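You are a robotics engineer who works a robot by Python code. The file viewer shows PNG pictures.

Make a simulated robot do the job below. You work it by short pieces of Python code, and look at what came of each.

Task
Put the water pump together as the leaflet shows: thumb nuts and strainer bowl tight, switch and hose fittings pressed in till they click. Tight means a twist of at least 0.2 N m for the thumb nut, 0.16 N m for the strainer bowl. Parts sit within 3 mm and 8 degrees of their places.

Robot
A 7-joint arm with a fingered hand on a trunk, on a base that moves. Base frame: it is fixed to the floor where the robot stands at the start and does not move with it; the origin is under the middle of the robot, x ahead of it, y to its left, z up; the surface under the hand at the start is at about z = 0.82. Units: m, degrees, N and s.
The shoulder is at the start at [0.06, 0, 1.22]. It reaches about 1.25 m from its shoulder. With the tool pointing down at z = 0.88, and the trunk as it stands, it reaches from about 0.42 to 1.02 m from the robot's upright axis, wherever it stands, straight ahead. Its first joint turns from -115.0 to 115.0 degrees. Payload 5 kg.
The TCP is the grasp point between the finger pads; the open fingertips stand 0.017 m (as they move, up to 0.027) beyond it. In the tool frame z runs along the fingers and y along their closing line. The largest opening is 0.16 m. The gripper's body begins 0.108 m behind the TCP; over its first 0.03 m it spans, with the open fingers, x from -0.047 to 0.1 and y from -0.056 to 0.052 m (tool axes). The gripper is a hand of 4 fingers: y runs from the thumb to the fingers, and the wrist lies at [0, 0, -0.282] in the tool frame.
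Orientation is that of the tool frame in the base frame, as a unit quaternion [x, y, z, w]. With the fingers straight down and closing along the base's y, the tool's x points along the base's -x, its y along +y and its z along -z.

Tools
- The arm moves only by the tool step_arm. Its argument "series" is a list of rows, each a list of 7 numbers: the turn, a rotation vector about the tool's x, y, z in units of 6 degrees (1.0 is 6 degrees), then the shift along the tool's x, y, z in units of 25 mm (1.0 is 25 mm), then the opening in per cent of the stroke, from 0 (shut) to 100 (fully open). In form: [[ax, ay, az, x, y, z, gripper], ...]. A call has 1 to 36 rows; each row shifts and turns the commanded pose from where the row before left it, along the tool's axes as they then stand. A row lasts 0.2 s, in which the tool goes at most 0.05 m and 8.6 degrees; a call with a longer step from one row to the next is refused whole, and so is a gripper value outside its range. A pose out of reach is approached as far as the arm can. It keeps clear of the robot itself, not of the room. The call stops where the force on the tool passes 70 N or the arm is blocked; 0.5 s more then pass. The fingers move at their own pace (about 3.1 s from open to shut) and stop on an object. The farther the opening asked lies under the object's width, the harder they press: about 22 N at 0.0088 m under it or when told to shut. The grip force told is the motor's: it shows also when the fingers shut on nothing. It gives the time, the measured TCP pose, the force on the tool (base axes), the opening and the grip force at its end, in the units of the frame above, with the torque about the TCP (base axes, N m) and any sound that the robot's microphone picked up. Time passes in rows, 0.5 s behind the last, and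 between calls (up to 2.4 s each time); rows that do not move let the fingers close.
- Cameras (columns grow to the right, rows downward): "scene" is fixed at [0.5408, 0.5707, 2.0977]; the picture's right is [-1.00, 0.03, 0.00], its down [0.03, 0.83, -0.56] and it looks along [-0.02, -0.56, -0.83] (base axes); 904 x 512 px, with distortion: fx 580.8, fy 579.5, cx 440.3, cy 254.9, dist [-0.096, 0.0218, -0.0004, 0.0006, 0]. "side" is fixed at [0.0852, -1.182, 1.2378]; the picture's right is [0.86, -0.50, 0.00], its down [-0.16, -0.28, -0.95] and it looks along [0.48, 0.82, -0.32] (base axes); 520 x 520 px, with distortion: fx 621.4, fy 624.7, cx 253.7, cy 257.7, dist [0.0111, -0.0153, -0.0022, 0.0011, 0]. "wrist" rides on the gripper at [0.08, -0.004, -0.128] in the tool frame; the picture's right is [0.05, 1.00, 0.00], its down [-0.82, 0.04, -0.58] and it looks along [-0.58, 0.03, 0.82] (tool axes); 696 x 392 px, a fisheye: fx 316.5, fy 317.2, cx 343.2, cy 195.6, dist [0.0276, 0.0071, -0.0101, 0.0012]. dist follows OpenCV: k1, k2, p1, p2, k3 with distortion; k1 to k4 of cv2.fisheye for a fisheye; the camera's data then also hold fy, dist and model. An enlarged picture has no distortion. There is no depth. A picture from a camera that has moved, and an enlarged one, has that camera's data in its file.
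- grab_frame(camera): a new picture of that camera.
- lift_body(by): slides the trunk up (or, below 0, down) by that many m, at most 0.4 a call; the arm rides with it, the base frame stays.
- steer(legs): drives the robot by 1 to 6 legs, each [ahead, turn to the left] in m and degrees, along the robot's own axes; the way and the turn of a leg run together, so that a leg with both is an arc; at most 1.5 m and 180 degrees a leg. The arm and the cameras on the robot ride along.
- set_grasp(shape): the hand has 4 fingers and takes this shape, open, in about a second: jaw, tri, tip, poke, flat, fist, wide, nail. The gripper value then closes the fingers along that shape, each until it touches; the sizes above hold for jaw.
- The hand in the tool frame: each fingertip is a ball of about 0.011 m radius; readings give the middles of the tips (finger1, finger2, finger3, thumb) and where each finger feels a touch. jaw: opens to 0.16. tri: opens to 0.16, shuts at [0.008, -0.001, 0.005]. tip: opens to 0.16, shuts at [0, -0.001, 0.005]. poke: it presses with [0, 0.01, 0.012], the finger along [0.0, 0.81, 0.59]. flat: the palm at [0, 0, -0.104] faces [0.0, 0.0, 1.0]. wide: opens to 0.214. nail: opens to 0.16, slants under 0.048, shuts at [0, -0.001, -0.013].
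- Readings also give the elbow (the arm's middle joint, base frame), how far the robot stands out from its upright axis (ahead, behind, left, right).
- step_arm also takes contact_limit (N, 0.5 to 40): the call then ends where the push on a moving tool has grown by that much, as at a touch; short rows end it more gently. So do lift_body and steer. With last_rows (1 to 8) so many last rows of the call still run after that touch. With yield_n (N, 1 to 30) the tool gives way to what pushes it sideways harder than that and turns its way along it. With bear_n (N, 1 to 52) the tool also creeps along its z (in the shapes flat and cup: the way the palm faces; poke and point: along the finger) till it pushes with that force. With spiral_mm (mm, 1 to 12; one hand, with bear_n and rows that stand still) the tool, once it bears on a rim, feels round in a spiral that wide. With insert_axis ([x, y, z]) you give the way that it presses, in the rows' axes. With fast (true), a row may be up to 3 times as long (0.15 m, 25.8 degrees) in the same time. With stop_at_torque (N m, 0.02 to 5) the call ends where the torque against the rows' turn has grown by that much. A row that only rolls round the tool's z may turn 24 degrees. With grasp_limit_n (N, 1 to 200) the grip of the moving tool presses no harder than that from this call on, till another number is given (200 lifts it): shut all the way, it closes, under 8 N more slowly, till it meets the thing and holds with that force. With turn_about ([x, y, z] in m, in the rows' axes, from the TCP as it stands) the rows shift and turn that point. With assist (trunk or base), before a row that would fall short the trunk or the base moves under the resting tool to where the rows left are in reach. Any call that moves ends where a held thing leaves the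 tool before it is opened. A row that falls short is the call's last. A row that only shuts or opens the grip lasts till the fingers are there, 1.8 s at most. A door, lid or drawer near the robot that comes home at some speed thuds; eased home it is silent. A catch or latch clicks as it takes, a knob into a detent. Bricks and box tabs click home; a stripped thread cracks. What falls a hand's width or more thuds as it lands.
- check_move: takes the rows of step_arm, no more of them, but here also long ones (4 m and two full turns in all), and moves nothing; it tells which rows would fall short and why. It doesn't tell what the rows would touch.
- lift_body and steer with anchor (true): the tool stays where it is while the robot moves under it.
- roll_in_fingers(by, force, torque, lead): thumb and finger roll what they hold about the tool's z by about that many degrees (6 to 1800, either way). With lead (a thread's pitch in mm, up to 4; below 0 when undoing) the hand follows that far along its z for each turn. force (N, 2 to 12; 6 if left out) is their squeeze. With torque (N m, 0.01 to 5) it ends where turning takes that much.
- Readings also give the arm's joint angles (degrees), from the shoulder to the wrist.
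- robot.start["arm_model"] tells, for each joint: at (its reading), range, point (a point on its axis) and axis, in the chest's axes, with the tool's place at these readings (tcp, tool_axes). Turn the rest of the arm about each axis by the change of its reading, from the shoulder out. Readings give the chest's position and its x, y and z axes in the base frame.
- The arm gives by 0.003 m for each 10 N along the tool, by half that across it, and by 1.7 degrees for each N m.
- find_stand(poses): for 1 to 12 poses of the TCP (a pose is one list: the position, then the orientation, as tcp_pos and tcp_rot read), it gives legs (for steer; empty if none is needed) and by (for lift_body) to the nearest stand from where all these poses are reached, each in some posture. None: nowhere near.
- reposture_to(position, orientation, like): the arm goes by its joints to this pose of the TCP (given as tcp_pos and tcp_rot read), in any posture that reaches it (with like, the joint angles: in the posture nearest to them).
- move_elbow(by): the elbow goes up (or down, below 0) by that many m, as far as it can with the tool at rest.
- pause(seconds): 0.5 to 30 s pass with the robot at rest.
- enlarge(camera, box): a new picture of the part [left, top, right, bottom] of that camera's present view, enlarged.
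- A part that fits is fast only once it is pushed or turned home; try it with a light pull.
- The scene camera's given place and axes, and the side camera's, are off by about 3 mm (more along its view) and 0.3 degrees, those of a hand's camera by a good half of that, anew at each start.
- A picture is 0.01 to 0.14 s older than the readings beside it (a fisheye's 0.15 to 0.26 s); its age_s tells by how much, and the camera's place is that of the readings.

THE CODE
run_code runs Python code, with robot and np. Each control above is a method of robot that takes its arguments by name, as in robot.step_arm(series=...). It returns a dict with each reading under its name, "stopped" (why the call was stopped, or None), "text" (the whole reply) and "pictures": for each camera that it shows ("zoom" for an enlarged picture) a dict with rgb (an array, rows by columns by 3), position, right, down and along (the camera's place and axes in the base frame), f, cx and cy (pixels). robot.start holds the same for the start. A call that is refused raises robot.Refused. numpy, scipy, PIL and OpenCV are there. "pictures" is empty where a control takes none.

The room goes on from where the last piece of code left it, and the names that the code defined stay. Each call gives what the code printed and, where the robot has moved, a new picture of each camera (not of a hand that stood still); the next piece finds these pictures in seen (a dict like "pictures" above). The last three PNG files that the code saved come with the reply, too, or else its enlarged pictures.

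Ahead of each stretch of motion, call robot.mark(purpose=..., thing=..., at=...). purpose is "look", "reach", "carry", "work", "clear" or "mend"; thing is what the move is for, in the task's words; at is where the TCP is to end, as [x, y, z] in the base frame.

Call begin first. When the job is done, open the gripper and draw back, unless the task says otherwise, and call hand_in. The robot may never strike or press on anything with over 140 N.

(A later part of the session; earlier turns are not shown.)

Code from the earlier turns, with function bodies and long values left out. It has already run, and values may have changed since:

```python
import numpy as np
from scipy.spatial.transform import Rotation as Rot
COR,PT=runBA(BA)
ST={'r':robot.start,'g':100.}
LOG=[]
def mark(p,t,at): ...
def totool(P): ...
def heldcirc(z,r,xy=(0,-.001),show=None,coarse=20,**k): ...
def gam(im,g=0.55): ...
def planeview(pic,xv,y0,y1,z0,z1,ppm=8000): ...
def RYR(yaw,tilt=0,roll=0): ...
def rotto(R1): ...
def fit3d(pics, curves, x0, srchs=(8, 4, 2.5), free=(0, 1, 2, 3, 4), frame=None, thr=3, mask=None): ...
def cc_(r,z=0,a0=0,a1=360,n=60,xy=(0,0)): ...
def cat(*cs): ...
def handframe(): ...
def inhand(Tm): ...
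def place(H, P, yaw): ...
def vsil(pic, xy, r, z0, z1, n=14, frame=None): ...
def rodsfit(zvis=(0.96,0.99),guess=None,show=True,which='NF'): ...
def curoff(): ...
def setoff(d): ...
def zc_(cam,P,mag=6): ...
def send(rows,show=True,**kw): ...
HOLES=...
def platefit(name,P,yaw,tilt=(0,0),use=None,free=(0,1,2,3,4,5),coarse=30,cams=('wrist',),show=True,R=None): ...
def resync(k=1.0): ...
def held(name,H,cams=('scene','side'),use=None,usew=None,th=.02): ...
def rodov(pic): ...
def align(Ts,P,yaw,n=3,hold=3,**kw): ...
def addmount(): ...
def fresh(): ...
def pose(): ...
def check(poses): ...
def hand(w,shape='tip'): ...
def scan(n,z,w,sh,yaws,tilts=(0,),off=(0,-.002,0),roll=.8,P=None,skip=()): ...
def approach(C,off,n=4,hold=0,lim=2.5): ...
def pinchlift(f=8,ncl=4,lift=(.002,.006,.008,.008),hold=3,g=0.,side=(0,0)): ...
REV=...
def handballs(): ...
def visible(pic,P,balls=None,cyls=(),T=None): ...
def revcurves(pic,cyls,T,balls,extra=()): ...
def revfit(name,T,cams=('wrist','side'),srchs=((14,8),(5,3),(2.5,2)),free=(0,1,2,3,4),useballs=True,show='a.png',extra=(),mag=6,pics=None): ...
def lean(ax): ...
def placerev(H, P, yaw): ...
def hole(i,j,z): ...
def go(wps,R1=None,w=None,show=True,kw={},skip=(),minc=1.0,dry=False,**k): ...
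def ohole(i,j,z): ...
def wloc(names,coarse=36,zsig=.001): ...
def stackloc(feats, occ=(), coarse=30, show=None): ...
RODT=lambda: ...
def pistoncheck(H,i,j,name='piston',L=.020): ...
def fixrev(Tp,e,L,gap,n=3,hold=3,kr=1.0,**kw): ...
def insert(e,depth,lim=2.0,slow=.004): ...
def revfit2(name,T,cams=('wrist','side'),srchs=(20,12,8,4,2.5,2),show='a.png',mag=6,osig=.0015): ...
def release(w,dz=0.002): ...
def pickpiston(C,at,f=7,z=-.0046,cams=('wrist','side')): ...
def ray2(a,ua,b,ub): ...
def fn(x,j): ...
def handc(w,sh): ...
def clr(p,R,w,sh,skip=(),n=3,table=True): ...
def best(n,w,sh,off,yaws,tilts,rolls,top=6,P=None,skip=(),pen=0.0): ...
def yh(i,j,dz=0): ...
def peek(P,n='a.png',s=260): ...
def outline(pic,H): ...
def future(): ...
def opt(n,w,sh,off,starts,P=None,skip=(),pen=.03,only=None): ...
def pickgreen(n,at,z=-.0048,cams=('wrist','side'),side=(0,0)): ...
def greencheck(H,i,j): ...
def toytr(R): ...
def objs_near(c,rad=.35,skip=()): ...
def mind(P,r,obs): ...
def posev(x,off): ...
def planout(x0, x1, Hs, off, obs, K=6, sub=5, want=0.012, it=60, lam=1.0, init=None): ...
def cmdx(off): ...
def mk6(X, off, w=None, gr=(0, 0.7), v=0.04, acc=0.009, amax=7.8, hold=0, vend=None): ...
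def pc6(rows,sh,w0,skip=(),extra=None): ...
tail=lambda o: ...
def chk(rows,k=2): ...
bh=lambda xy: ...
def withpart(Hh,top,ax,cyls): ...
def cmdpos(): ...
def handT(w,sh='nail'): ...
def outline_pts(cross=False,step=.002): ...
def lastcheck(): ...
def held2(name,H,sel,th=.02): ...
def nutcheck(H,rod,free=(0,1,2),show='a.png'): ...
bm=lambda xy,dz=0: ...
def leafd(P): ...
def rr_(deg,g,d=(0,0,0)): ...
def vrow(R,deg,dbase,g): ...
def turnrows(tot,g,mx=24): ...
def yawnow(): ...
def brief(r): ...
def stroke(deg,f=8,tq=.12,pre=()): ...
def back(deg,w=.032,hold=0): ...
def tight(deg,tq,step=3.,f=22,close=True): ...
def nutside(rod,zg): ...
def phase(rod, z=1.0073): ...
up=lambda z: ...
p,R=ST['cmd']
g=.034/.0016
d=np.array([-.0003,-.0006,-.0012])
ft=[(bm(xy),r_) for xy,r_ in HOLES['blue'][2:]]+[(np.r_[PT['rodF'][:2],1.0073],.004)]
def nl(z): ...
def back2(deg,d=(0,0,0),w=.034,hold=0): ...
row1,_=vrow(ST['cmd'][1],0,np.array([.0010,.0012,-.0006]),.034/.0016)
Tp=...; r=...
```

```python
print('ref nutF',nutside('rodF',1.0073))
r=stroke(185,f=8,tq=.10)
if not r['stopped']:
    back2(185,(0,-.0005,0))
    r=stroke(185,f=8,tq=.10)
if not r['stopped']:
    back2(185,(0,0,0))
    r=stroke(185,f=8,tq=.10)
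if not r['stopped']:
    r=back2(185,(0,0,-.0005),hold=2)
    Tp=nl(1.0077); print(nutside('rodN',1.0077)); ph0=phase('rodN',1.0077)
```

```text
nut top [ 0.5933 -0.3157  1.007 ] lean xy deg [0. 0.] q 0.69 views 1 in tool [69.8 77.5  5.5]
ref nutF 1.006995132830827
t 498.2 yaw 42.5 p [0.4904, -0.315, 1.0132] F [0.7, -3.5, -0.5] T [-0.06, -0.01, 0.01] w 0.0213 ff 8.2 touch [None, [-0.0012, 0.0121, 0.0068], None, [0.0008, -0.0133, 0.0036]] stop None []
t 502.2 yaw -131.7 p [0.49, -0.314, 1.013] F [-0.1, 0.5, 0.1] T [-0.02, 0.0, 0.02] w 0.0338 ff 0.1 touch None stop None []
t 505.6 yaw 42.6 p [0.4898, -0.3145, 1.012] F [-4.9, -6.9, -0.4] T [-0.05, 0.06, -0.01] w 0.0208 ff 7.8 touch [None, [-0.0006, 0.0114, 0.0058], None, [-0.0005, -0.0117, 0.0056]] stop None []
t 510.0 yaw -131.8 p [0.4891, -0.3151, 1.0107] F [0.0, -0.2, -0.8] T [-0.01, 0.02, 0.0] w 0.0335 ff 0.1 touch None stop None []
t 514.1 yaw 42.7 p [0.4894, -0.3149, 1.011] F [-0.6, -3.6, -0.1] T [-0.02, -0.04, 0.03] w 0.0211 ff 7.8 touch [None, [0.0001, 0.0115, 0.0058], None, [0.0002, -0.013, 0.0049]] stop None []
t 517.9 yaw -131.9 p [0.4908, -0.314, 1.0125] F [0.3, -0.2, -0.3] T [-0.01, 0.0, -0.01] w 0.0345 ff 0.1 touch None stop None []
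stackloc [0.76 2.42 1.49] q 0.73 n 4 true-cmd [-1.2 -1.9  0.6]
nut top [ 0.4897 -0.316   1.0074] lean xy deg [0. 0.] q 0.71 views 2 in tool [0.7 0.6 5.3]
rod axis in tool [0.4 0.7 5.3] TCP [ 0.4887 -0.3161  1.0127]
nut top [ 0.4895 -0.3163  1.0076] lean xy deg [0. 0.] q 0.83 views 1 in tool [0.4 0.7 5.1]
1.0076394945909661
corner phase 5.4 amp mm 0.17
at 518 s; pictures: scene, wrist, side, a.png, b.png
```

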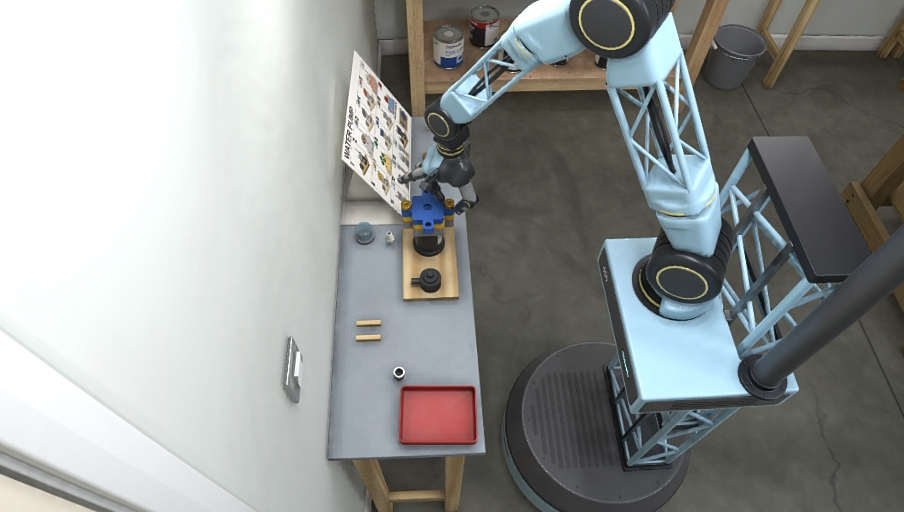

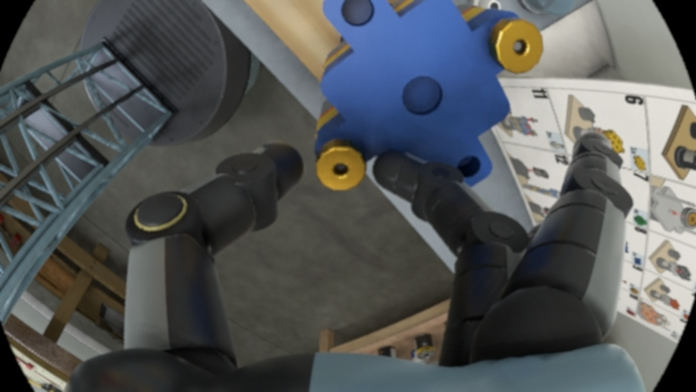

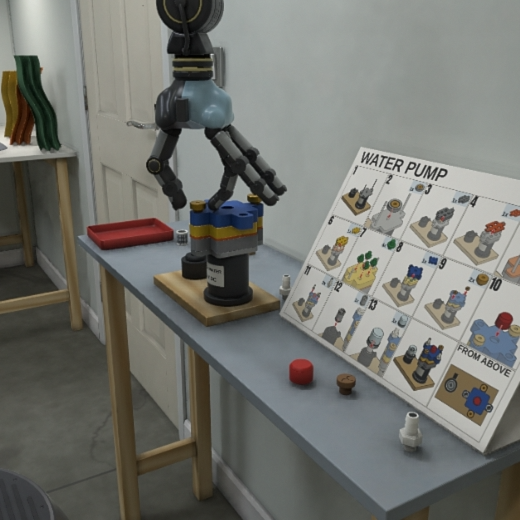

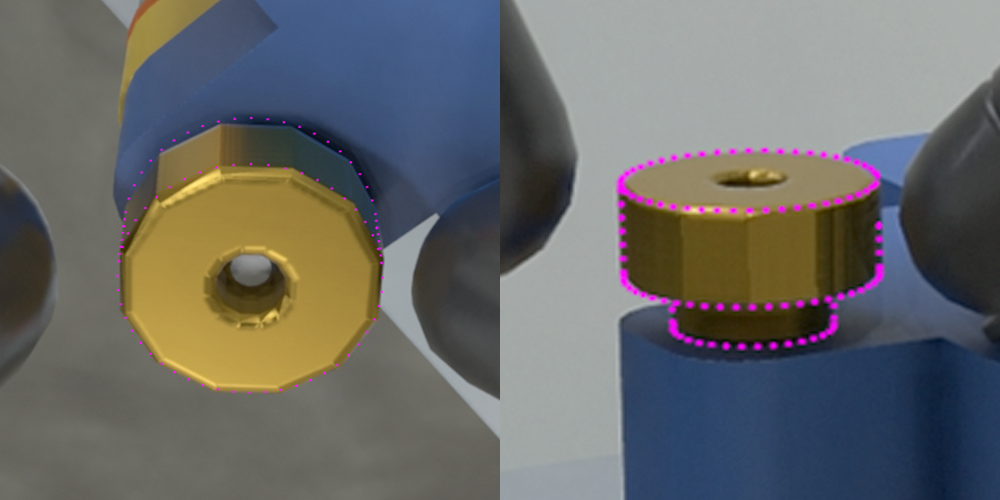

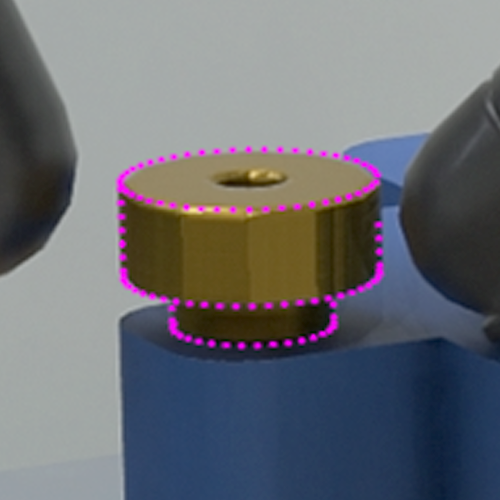

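```python
row1,_=vrow(ST['cmd'][1],0,np.array([.0003,-.0003,-.0007]),.028/.0016)
rows=[row1,[0,0,0,0,0,0,0.]]
r=send(rows,show=False,grasp_limit_n=200); brief(r)
rows=[rr_(a,0.) for a in [5]+[10]*7+[5]*21]
r=send(rows,show=False,stop_at_torque=.24); brief(r); print(r['text'])
if r['stopped']: ST['cmd']=(ST['cmd'][0],pose()[1])
```

```text
t 519.8 yaw -132.1 p [0.4902, -0.3131, 1.0107] F [-1.4, 0.1, 0.4] T [0.03, -0.02, -0.04] w 0.0236 ff 21.6 touch [None, [-0.0004, 0.014, 0.005], None, [-0.0006, -0.0109, 0.0037]] stop None []
t 526.0 yaw 47.9 p [0.4911, -0.3156, 1.0121] F [-0.7, -3.0, 0.4] T [-0.01, -0.01, 0.13] w 0.0211 ff 22.2 touch [None, [-0.0006, 0.0124, 0.0047], None, [-0.0002, -0.0127, 0.0041]] stop None []
clock: 526.0
tcp_pos: [0.4911, -0.3156, 1.0121]
tcp_rot: [-0.406, 0.914, -0.001, 0.001]
force: [-0.7, -3.0, 0.4]
ft_torque: [-0.01, -0.01, 0.13]
grip_width: 0.0211
finger_force: 22.2
shape: tip
fingertips: [[0.03, 0.0951, 0.004], [0.0001, 0.0185, 0.0044], [-0.0297, 0.0975, 0.0043], [-0.0003, -0.0191, 0.0027]]
touch: [-, [-0.0006, 0.0124, 0.0047], -, [-0.0002, -0.0127, 0.0041]]
joint angles: [-5.6, 34.9, -51.4, 122.6, 42.1, 41.9, 148.1]
elbow: [0.3708, -0.0051, 1.6142]
joints allow a turn about the tool's z of: [40.0, -360.0]
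trunk travel left (down, up): [-0.576, 0.414]
robot x, y, heading: [-0.0013, -0.0014, -0.2]
stands out: [0.557, 0.31, 0.35, 0.405]
chest position: [-0.0005, -0.0003, 1.2203]
chest axes: [[1.0, -0.0001, -0.0001], [0.0001, 1.0, 0.0004], [0.0001, -0.0004, 1.0]]
at 526 s; pictures: scene, wrist, side
```

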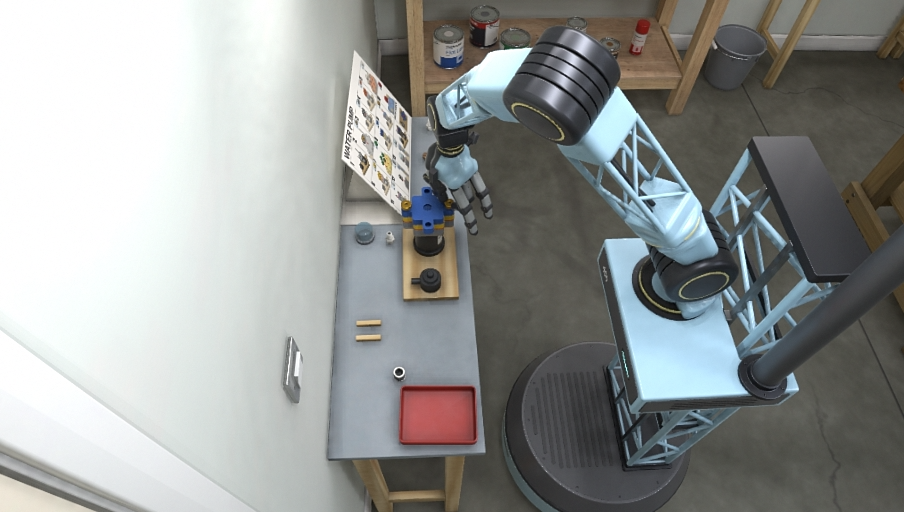

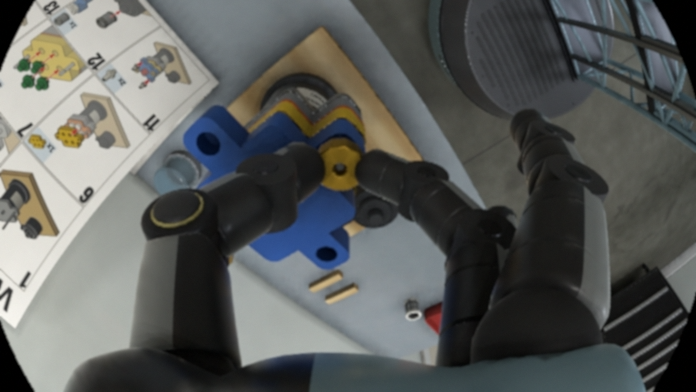

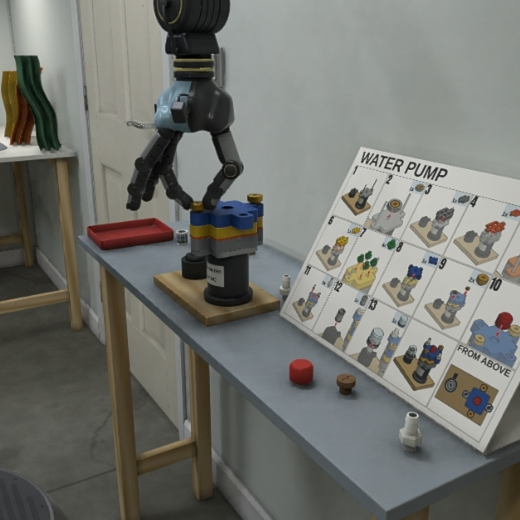

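```python
ph0=phase('rodN',1.0072)
rows=[rr_(2.5,0.)]*13+[rr_(0,0.)]*2
r=send(rows,show=False,stop_at_torque=.15); brief(r); print(r['joint angles'],r.get('mean force'))
if r['stopped']: ST['cmd']=(ST['cmd'][0],pose()[1])
ph1=phase('rodN',1.0071); print(nutside('rodN',1.0071))
```

```text
corner phase 9.3 amp mm 0.11
t 529.1 yaw 15.7 p [0.4901, -0.314, 1.0171] F [-0.1, 0.5, 14.1] T [-0.08, -0.01, 0.16] w 0.0183 ff 22.2 touch [None, [-0.0013, 0.0108, 0.0134], None, [0.0014, -0.0129, 0.0127]] stop None []
[-15.9, 45.0, -67.2, 122.8, 56.0, 51.8, 168.7] [-0.1, 1.23, 14.09]
corner phase 16.3 amp mm 0.21
nut top [ 0.4895 -0.3163  1.0072] lean xy deg [0. 0.] q 0.92 views 1 in tool [ 1.2 -1.3 11.5]
1.007235799746428
at 529 s; pictures: scene, wrist, side, b.png
```

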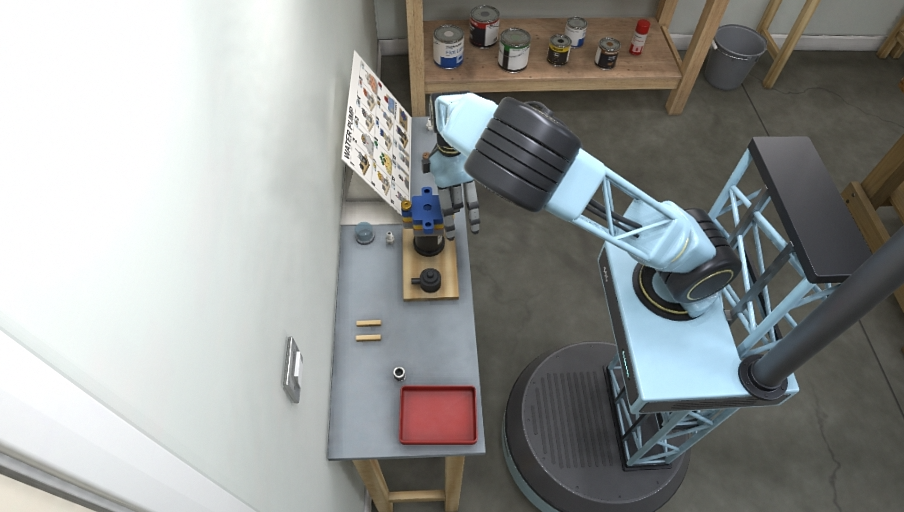

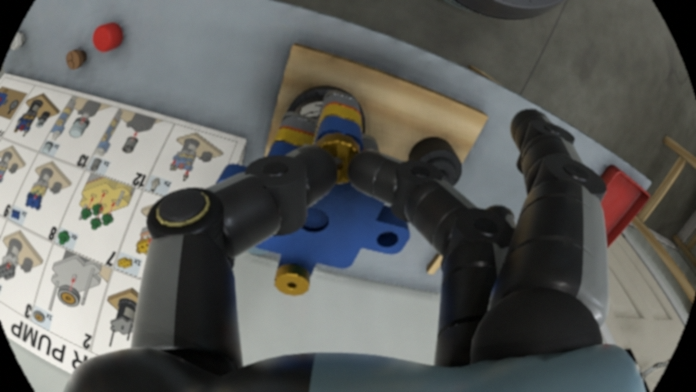

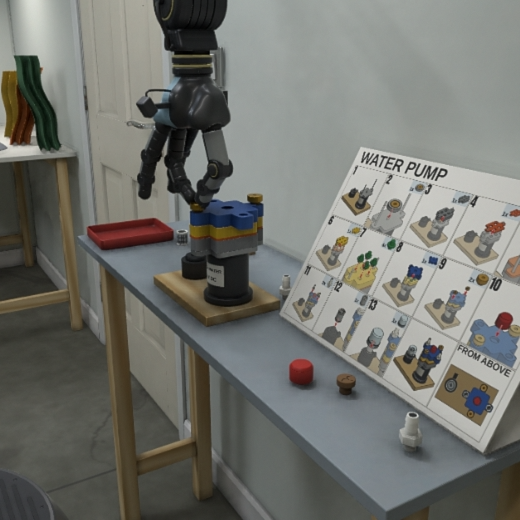

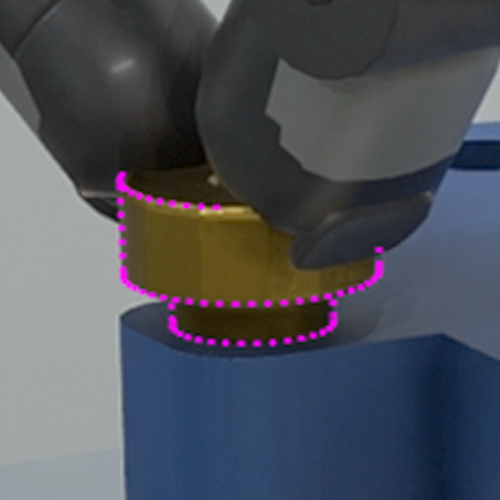

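```python
print(toytr(ST['cmd'][1]),ST['cmd'][0],cmdpos())
mark('mend','thumb nut',np.r_[PT['rodN'][:2],1.0092])
r=back2(179.5,(0,0,.0005),w=.034,hold=2)
print(r['joint angles'],toytr(ST['cmd'][1]))
Tp=nl(1.0072); ph0=phase('rodN',1.0072)
```

```text
[15.5  0.   0. ] [ 0.4902 -0.3145  1.0115] [ 0.4901 -0.3144  1.0112]
t 533.0 yaw -164.9 p [0.4905, -0.3149, 1.011] F [-0.7, -1.7, 0.4] T [-0.01, -0.01, -0.01] w 0.0332 ff 0.0 touch None stop None []
[14.4, 26.6, -25.5, 122.7, 19.4, 34.3, 21.2] [-165.    0.    0.]
stackloc [0.91 0.81 1.15] q 0.62 n 3 true-cmd [-1.1 -1.3 -0.1]
nut top [ 0.4898 -0.316   1.0071] lean xy deg [0. 0.] q 0.76 views 2 in tool [0.6 0.2 4.7]
rod axis in tool [0.2 0.5 4.7] TCP [ 0.4892 -0.3159  1.0118]
corner phase 12.9 amp mm 0.15
at 533 s; pictures: scene, wrist, side, a.png
```

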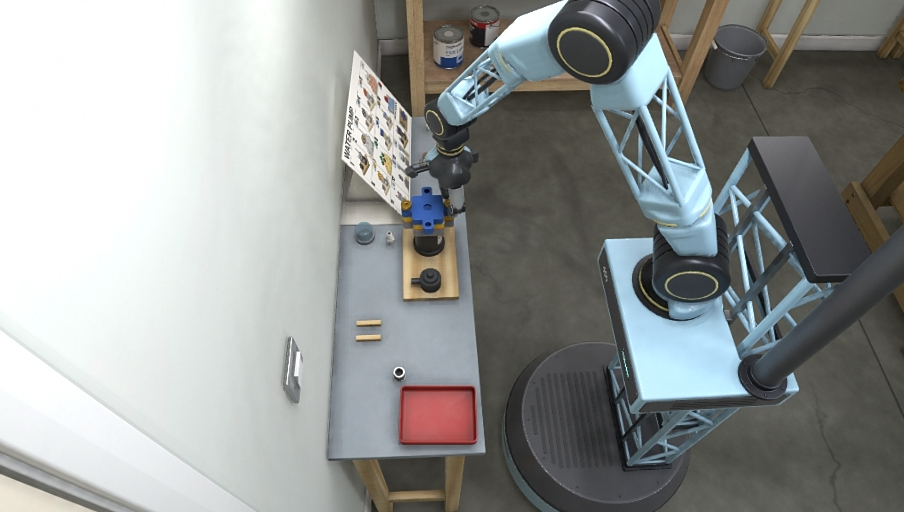

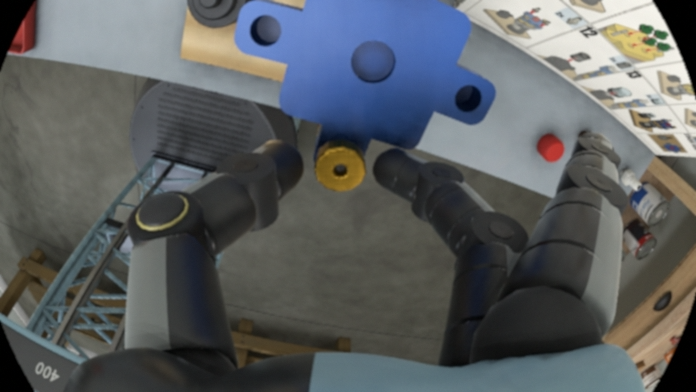

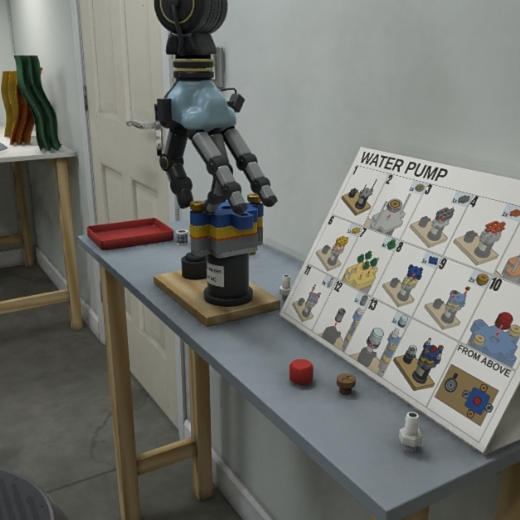

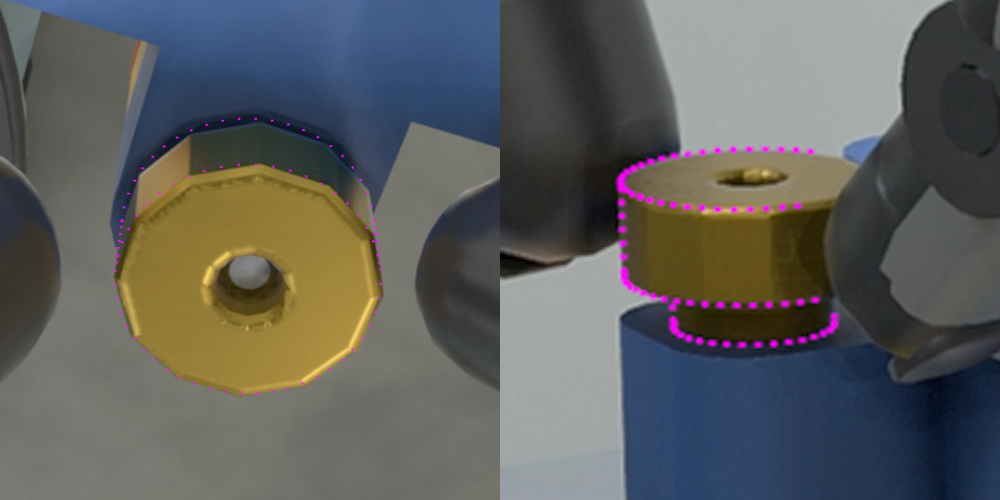

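```python
mark('work','thumb nut',np.r_[PT['rodN'][:2],1.0088])
g=.031/.0016
row1,R1=vrow(ST['cmd'][1],5,np.array([0,-.0003,-.0010]),g); row2,_=vrow(R1,0,np.array([0,0,-.0020]),g)
r=send([row1,row2,[0,0,0,0,0,0,0.]],show=False,grasp_limit_n=200); brief(r)
if abs(r['force'][2])<4:
    rows=[rr_(2.,0.)]*15+[rr_(0,0.)]*2
    r=send(rows,show=False,stop_at_torque=.28); brief(r); print(r['joint angles'],r.get('mean force'),r['fingertips'])
    if r['stopped']: ST['cmd']=(ST['cmd'][0],pose()[1])
    ph1=phase('rodN',1.0071); peek(np.r_[PT['rodN'][:2],1.002])
```

```text
t 534.8 yaw -169.8 p [0.4897, -0.3149, 1.0078] F [0.0, 0.8, 0.1] T [-0.09, -0.04, 0.03] w 0.0229 ff 21.8 touch [None, [-0.0004, 0.0135, 0.0051], None, [0.0, -0.0134, 0.0027]] stop None []
t 538.6 yaw 160.1 p [0.4904, -0.3163, 1.0081] F [-1.3, -1.1, 6.0] T [-0.03, 0.02, 0.04] w 0.0201 ff 22.2 touch [None, [-0.0007, 0.0132, 0.003], None, [0.0013, -0.0116, 0.0029]] stop None []
[7.7, 28.6, -33.9, 122.7, 26.9, 35.7, 49.4] [-0.31, -0.68, 3.89] [[0.0295, 0.0955, 0.0047], [-0.0005, 0.0172, 0.0037], [-0.0297, 0.0954, 0.0034], [-0.0002, -0.019, 0.0022]]
corner phase 7.1 amp mm 0.18
at 539 s; pictures: scene, wrist, side, a.png
```

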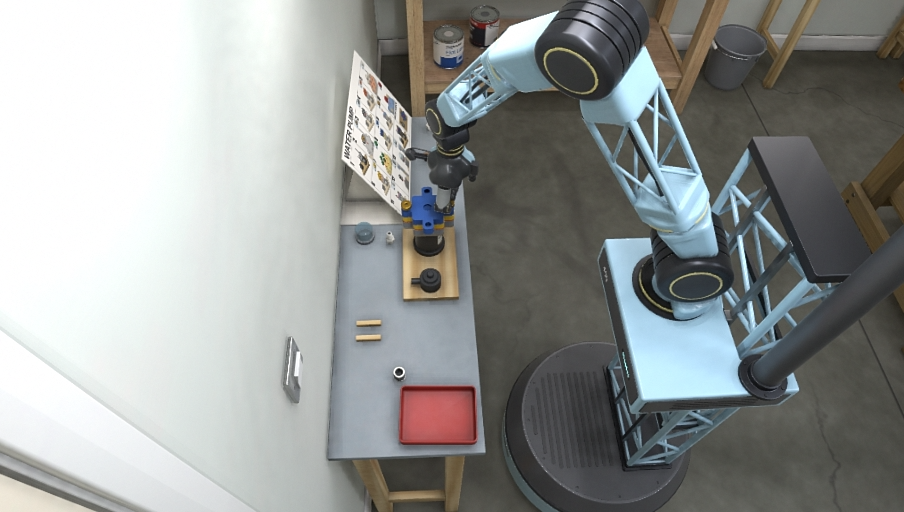

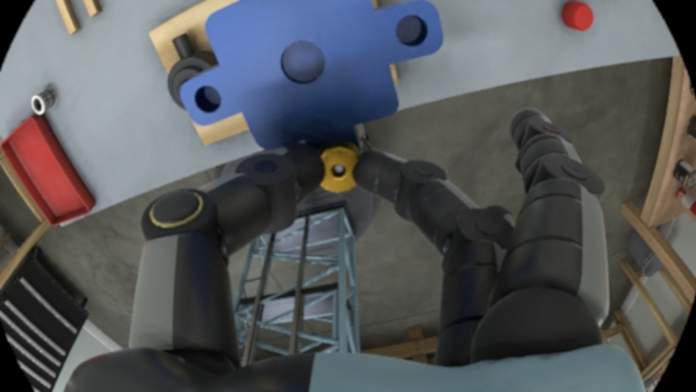

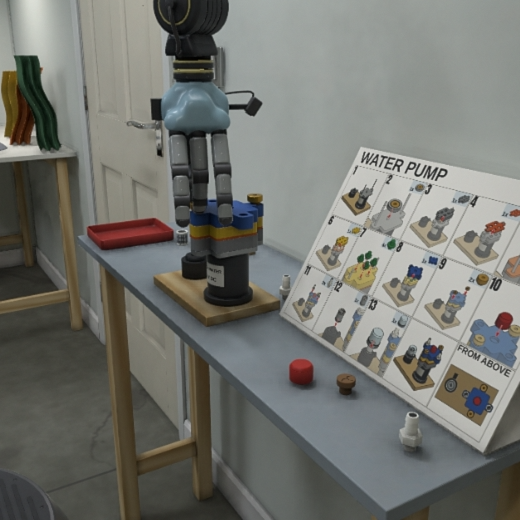

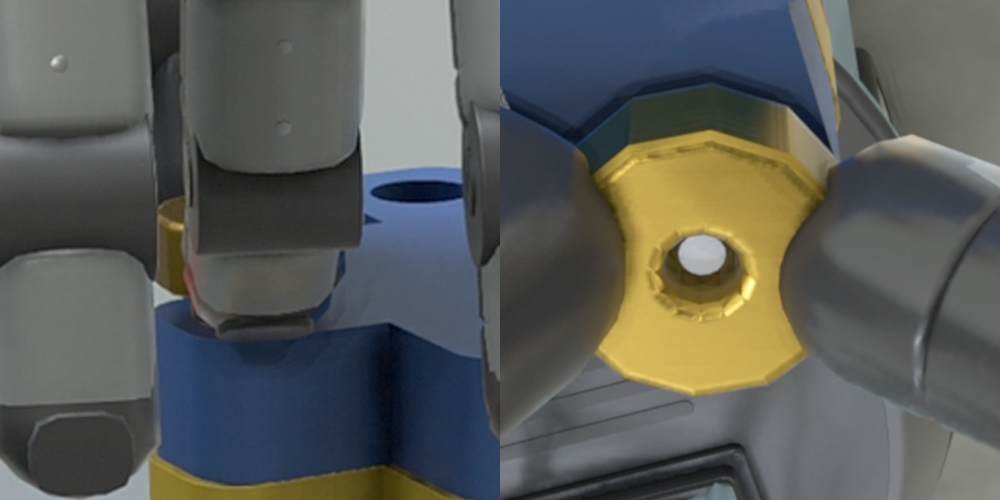

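```python
for l in LOG:
    if 395<l['clock']<440 or l['clock']>518:
        R_=Rot.from_quat(l['tcp_rot']).as_matrix()
        print(l['clock'],round(toytr(R_)[0],1),l['tcp_pos'],l['force'],l['ft_torque'],l['grip_width'],l['finger_force'],l.get('touch'),(l['stopped'] or '')[:50])
print(r['text'])
for i in range(3): print(phase('rodN',1.0071))
```

```text
396.7 -95.4 [0.5938, -0.3135, 1.0135] [-0.9, 0.8, -0.1] [0.0, 0.07, 0.01] 0.022 8.2 [None, [0.0007, 0.0121, 0.0058], None, [-0.0014, -0.0127, 0.0051]] 
399.8 55.2 [0.5936, -0.3136, 1.0135] [0.5, 0.1, 0.1] [-0.01, -0.01, 0.01] 0.033 0.0 None 
402.6 -95.2 [0.5934, -0.3138, 1.0133] [-0.7, 1.6, -0.1] [-0.01, 0.02, 0.05] 0.0207 7.3 [None, [-0.0005, 0.0134, 0.0056], None, [0.0001, -0.0113, 0.0054]] 
406.3 55.0 [0.5953, -0.3149, 1.0135] [-0.1, 0.1, -0.8] [0.05, 0.0, 0.01] 0.0328 0.4 None 
407.1 54.8 [0.5934, -0.3167, 1.0126] [-0.2, 0.5, 3.7] [0.11, 0.07, -0.03] 0.0335 0.0 None 
413.3 -8.0 [0.5929, -0.3162, 1.0126] [-0.8, 0.2, 2.5] [0.02, 0.01, 0.1] 0.0146 11.6 [None, [-0.0005, 0.013, 0.0058], None, [-0.0009, -0.0122, 0.0032]] 
416.4 10.8 [0.5943, -0.3153, 1.0074] [-0.3, 0.9, 0.1] [0.0, -0.01, 0.04] 0.0329 0.2 None 
420.8 -11.3 [0.5931, -0.3149, 1.0101] [-1.9, 2.3, 4.4] [0.24, -0.1, 0.05] 0.0207 22.0 [None, [0.0, 0.014, 0.0044], None, [0.0013, -0.0122, 0.0026]] 
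425.3 54.9 [0.5945, -0.317, 1.0129] [-0.4, 0.8, -0.2] [0.0, 0.01, 0.0] 0.0348 0.0 None 
428.8 54.6 [0.5932, -0.3145, 1.0116] [-0.1, 0.4, -0.3] [0.02, -0.02, -0.01] 0.0348 0.1 None 
434.8 1.1 [0.5938, -0.3155, 1.0114] [-0.3, 2.2, -0.2] [-0.02, 0.04, 0.22] 0.0189 21.9 [None, [-0.0016, 0.0132, 0.006], None, [0.0008, -0.0122, 0.0048]] stopped in row 12: the torque grew by the amount a
436.2 -4.7 [0.5939, -0.3153, 1.0115] [-0.2, 0.8, 0.6] [-0.02, 0.03, 0.28] 0.0189 22.1 [None, [-0.0009, 0.0128, 0.0059], None, [0.0013, -0.0124, 0.0062]] stopped in row 4: the torque grew by the amount as
437.9 -4.9 [0.594, -0.3157, 1.0115] [0.3, -0.2, 1.1] [0.0, -0.01, -0.01] 0.0359 0.0 None 
519.8 -132.1 [0.4902, -0.3131, 1.0107] [-1.4, 0.1, 0.4] [0.03, -0.02, -0.04] 0.0236 21.6 [None, [-0.0004, 0.014, 0.005], None, [-0.0006, -0.0109, 0.0037]] 
526.0 47.9 [0.4911, -0.3156, 1.0121] [-0.7, -3.0, 0.4] [-0.01, -0.01, 0.13] 0.0211 22.2 [None, [-0.0006, 0.0124, 0.0047], None, [-0.0002, -0.0127, 0.0041]] 
529.1 15.7 [0.4901, -0.314, 1.0171] [-0.1, 0.5, 14.1] [-0.08, -0.01, 0.16] 0.0183 22.2 [None, [-0.0013, 0.0108, 0.0134], None, [0.0014, -0.0129, 0.0127]] 
533.0 -164.9 [0.4905, -0.3149, 1.011] [-0.7, -1.7, 0.4] [-0.01, -0.01, -0.01] 0.0332 0.0 None 
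534.8 -169.8 [0.4897, -0.3149, 1.0078] [0.0, 0.8, 0.1] [-0.09, -0.04, 0.03] 0.0229 21.8 [None, [-0.0004, 0.0135, 0.0051], None, [0.0, -0.0134, 0.0027]] 
538.6 160.1 [0.4904, -0.3163, 1.0081] [-1.3, -1.1, 6.0] [-0.03, 0.02, 0.04] 0.0201 22.2 [None, [-0.0007, 0.0132, 0.003], None, [0.0013, -0.0116, 0.0029]] 
clock: 538.6
tcp_pos: [0.4904, -0.3163, 1.0081]
tcp_rot: [0.985, -0.173, 0.001, 0.003]
force: [-1.3, -1.1, 6.0]
mean force: [-0.31, -0.68, 3.89]
ft_torque: [-0.03, 0.02, 0.04]
grip_width: 0.0201
finger_force: 22.2
shape: tip
fingertips: [[0.0295, 0.0955, 0.0047], [-0.0005, 0.0172, 0.0037], [-0.0297, 0.0954, 0.0034], [-0.0002, -0.019, 0.0022]]
touch: [-, [-0.0007, 0.0132, 0.003], -, [0.0013, -0.0116, 0.0029]]
joint angles: [7.7, 28.6, -33.9, 122.7, 26.9, 35.7, 49.4]
elbow: [0.321, -0.0606, 1.6412]
joints allow a turn about the tool's z of: [160.0, -300.0]
trunk travel left (down, up): [-0.576, 0.414]
robot x, y, heading: [-0.0013, -0.0014, -0.2]
stands out: [0.596, 0.31, 0.35, 0.431]
chest position: [0.0003, -0.0013, 1.2202]
chest axes: [[1.0, 0.0, 0.0001], [0.0, 1.0, 0.0], [-0.0001, 0.0, 1.0]]
corner phase 7.4 amp mm 0.18
7.361111471043248
corner phase 7.3 amp mm 0.18
7.332432731342674
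corner phase 7.4 amp mm 0.18
7.449565739092395
at 539 s; pictures: 1623_zoom.png, 1624_zoom.png, 1625_zoom.png
```

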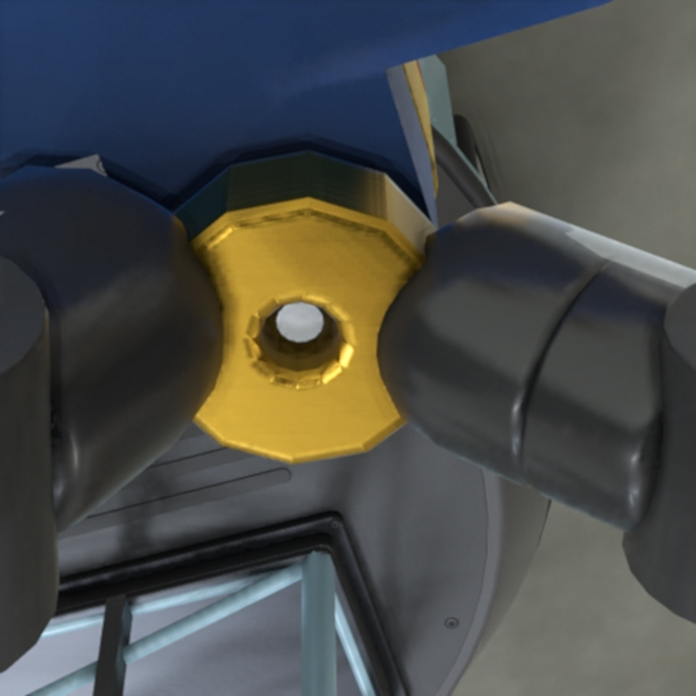

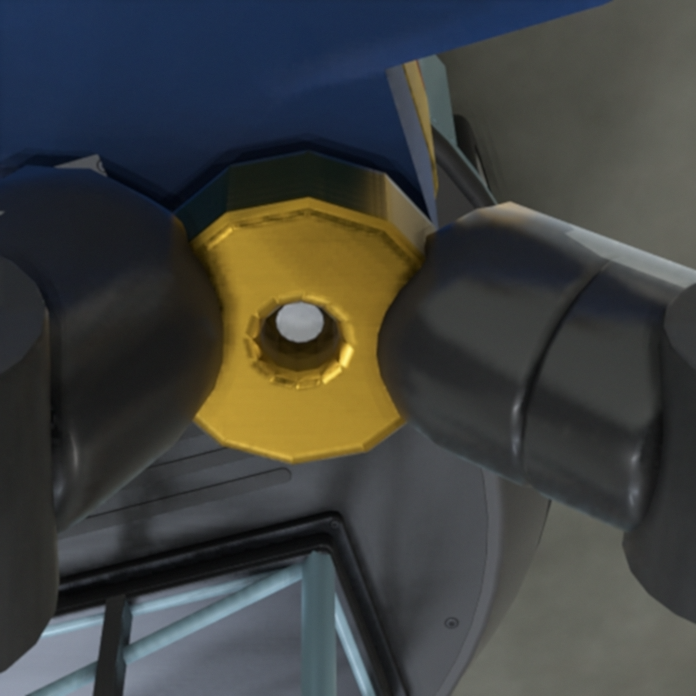

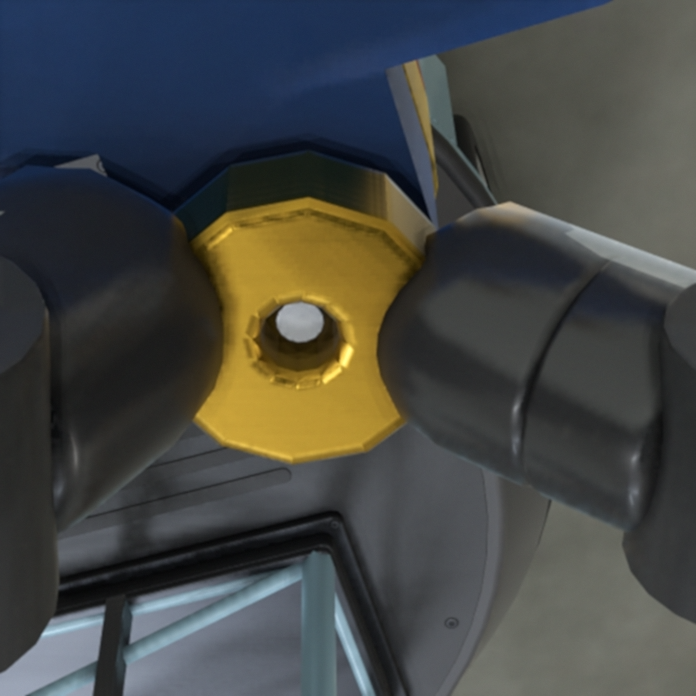

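```python
r=back2(35,(0,0,.0008),w=.034,hold=3)
print(r['joint angles'],toytr(ST['cmd'][1]))
Tp=nl(1.0072); ph0=phase('rodN',1.0072); print(nutside('rodN',1.0071))
```

```text
t 542.0 yaw -164.9 p [0.4883, -0.3153, 1.0091] F [-0.1, -0.3, 0.0] T [-0.02, -0.03, -0.01] w 0.0344 ff 0.1 touch None stop None []
[15.0, 26.7, -25.1, 122.8, 19.5, 34.3, 21.0] [-165.    0.    0.]
stackloc [1.7  1.68 0.48] q 0.99 n 3 true-cmd [-2.7 -1.6 -0.4]
nut top [ 0.4899 -0.3161  1.0072] lean xy deg [0. 0.] q 0.74 views 2 in tool [2.4 0.3 2.2]
rod axis in tool [1.9 0.4 2.2] TCP [ 0.4875 -0.3164  1.0094]
corner phase 8.7 amp mm 0.18
nut top [ 0.49   -0.3163  1.0072] lean xy deg [0. 0.] q 0.89 views 1 in tool [2.4 0.5 2.2]
1.007200893620155
at 542 s; pictures: scene, wrist, side, a.png, b.png
```

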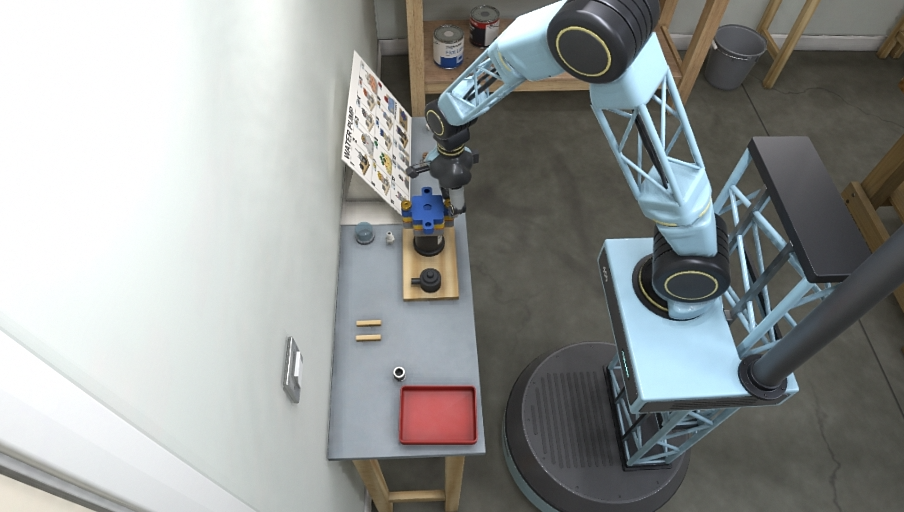

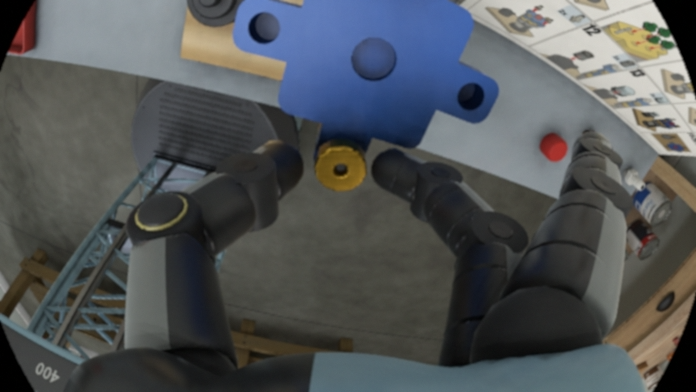

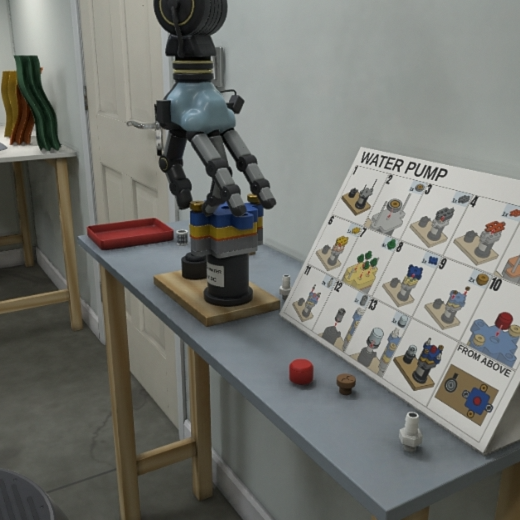

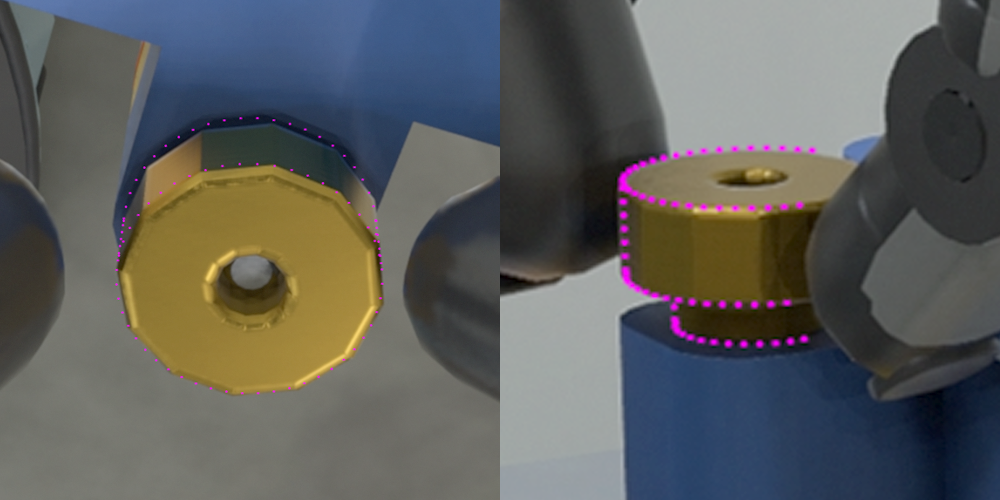

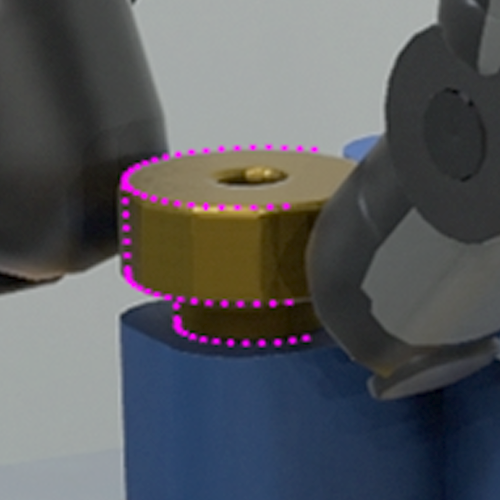

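```python
g=.028/.0016
row1,R1=vrow(ST['cmd'][1],0,np.array([.0014,.0002,.0011]),g); row2,_=vrow(R1,-4,np.array([0,0,0.]),g)
r=send([row1,row2,[0,0,0,0,0,0,0.],[0,0,0,0,0,0,0.],[0,0,0,0,0,0,0.]],show=False,grasp_limit_n=200); brief(r); print(r['fingertips'])
if abs(r['force'][2])<3:
    rows=[rr_(2.,0.)]*7
    r=send(rows,show=False,stop_at_torque=.21); brief(r); print(r['joint angles'],r['fingertips'])
    if r['stopped']: ST['cmd']=(ST['cmd'][0],pose()[1])
    ph1=phase('rodN',1.0071); peek(np.r_[PT['rodN'][:2],1.002])
```

```text
t 543.6 yaw -160.8 p [0.4906, -0.3145, 1.0114] F [-0.5, -0.6, -0.2] T [0.05, 0.0, -0.01] w 0.0252 ff 22.2 touch [None, [0.0, 0.0131, 0.0051], None, [0.0003, -0.0116, 0.0038]] stop None []
[[0.0295, 0.1008, 0.0025], [0.0, 0.0198, 0.0058], [-0.0296, 0.1005, 0.0024], [0.0001, -0.0222, 0.0029]]
t 546.1 yaw -174.4 p [0.4908, -0.3146, 1.0114] F [1.6, -1.2, 0.4] T [0.04, 0.0, 0.2] w 0.0252 ff 21.9 touch [None, [-0.0007, 0.0132, 0.0049], None, [-0.0003, -0.0121, 0.0042]] stop None []
[13.2, 27.1, -27.2, 122.5, 21.5, 34.8, 28.6] [[0.03, 0.0943, 0.0041], [0.0, 0.0198, 0.0058], [-0.0302, 0.0945, 0.0038], [0.0001, -0.0222, 0.0029]]
corner phase 2.6 amp mm 0.17
at 546 s; pictures: scene, wrist, side, a.png
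```

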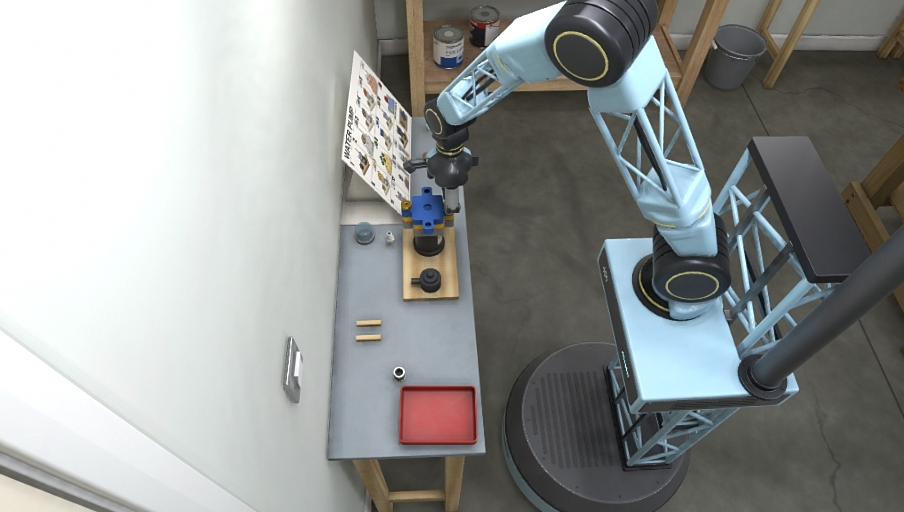

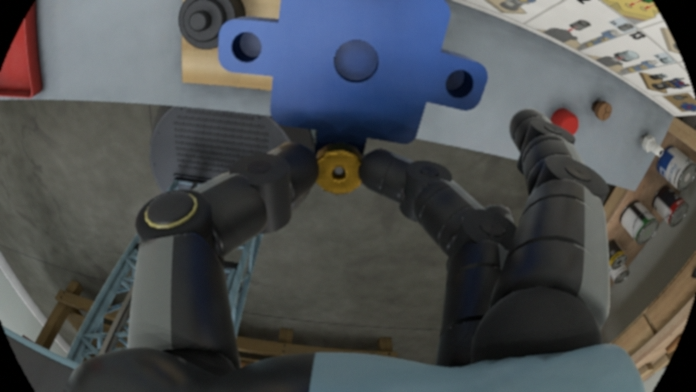

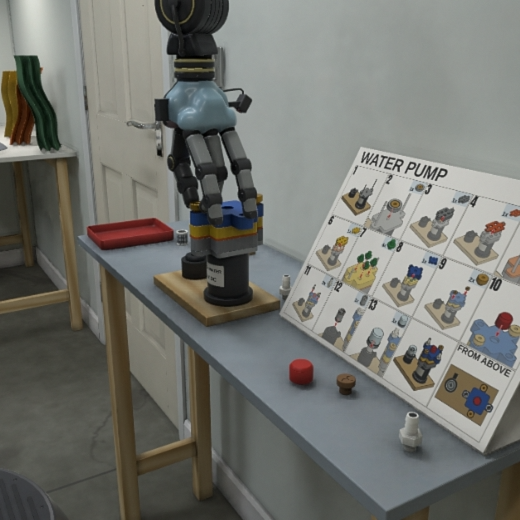

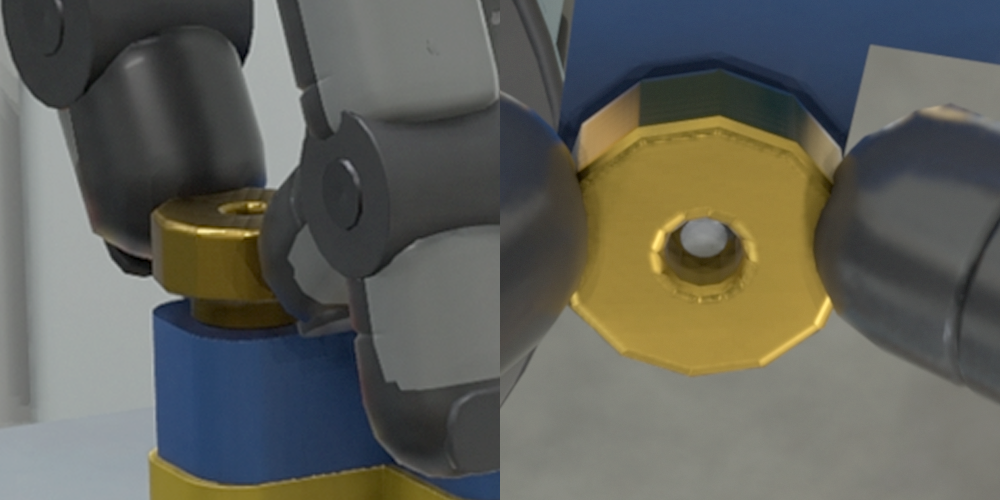

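```python
rows=[rr_(1.5,0.)]*6
r=send(rows,show=False,stop_at_torque=.07); brief(r); print(r['fingertips'])
if r['stopped']: ST['cmd']=(ST['cmd'][0],pose()[1])
ph1=phase('rodN',1.0071); peek(np.r_[PT['rodN'][:2],1.002])
```

```text
t 547.5 yaw 176.6 p [0.4919, -0.3151, 1.0111] F [2.7, -0.5, 0.2] T [0.03, -0.08, 0.22] w 0.0252 ff 22.3 touch [None, [-0.0018, 0.0128, 0.005], None, [0.0, -0.0119, 0.0041]] stop None []
[[0.03, 0.0943, 0.0041], [0.0, 0.0198, 0.0058], [-0.0302, 0.0945, 0.0038], [0.0001, -0.0222, 0.0029]]
corner phase 25.3 amp mm 0.15
at 547 s; pictures: scene, wrist, side, a.png
```

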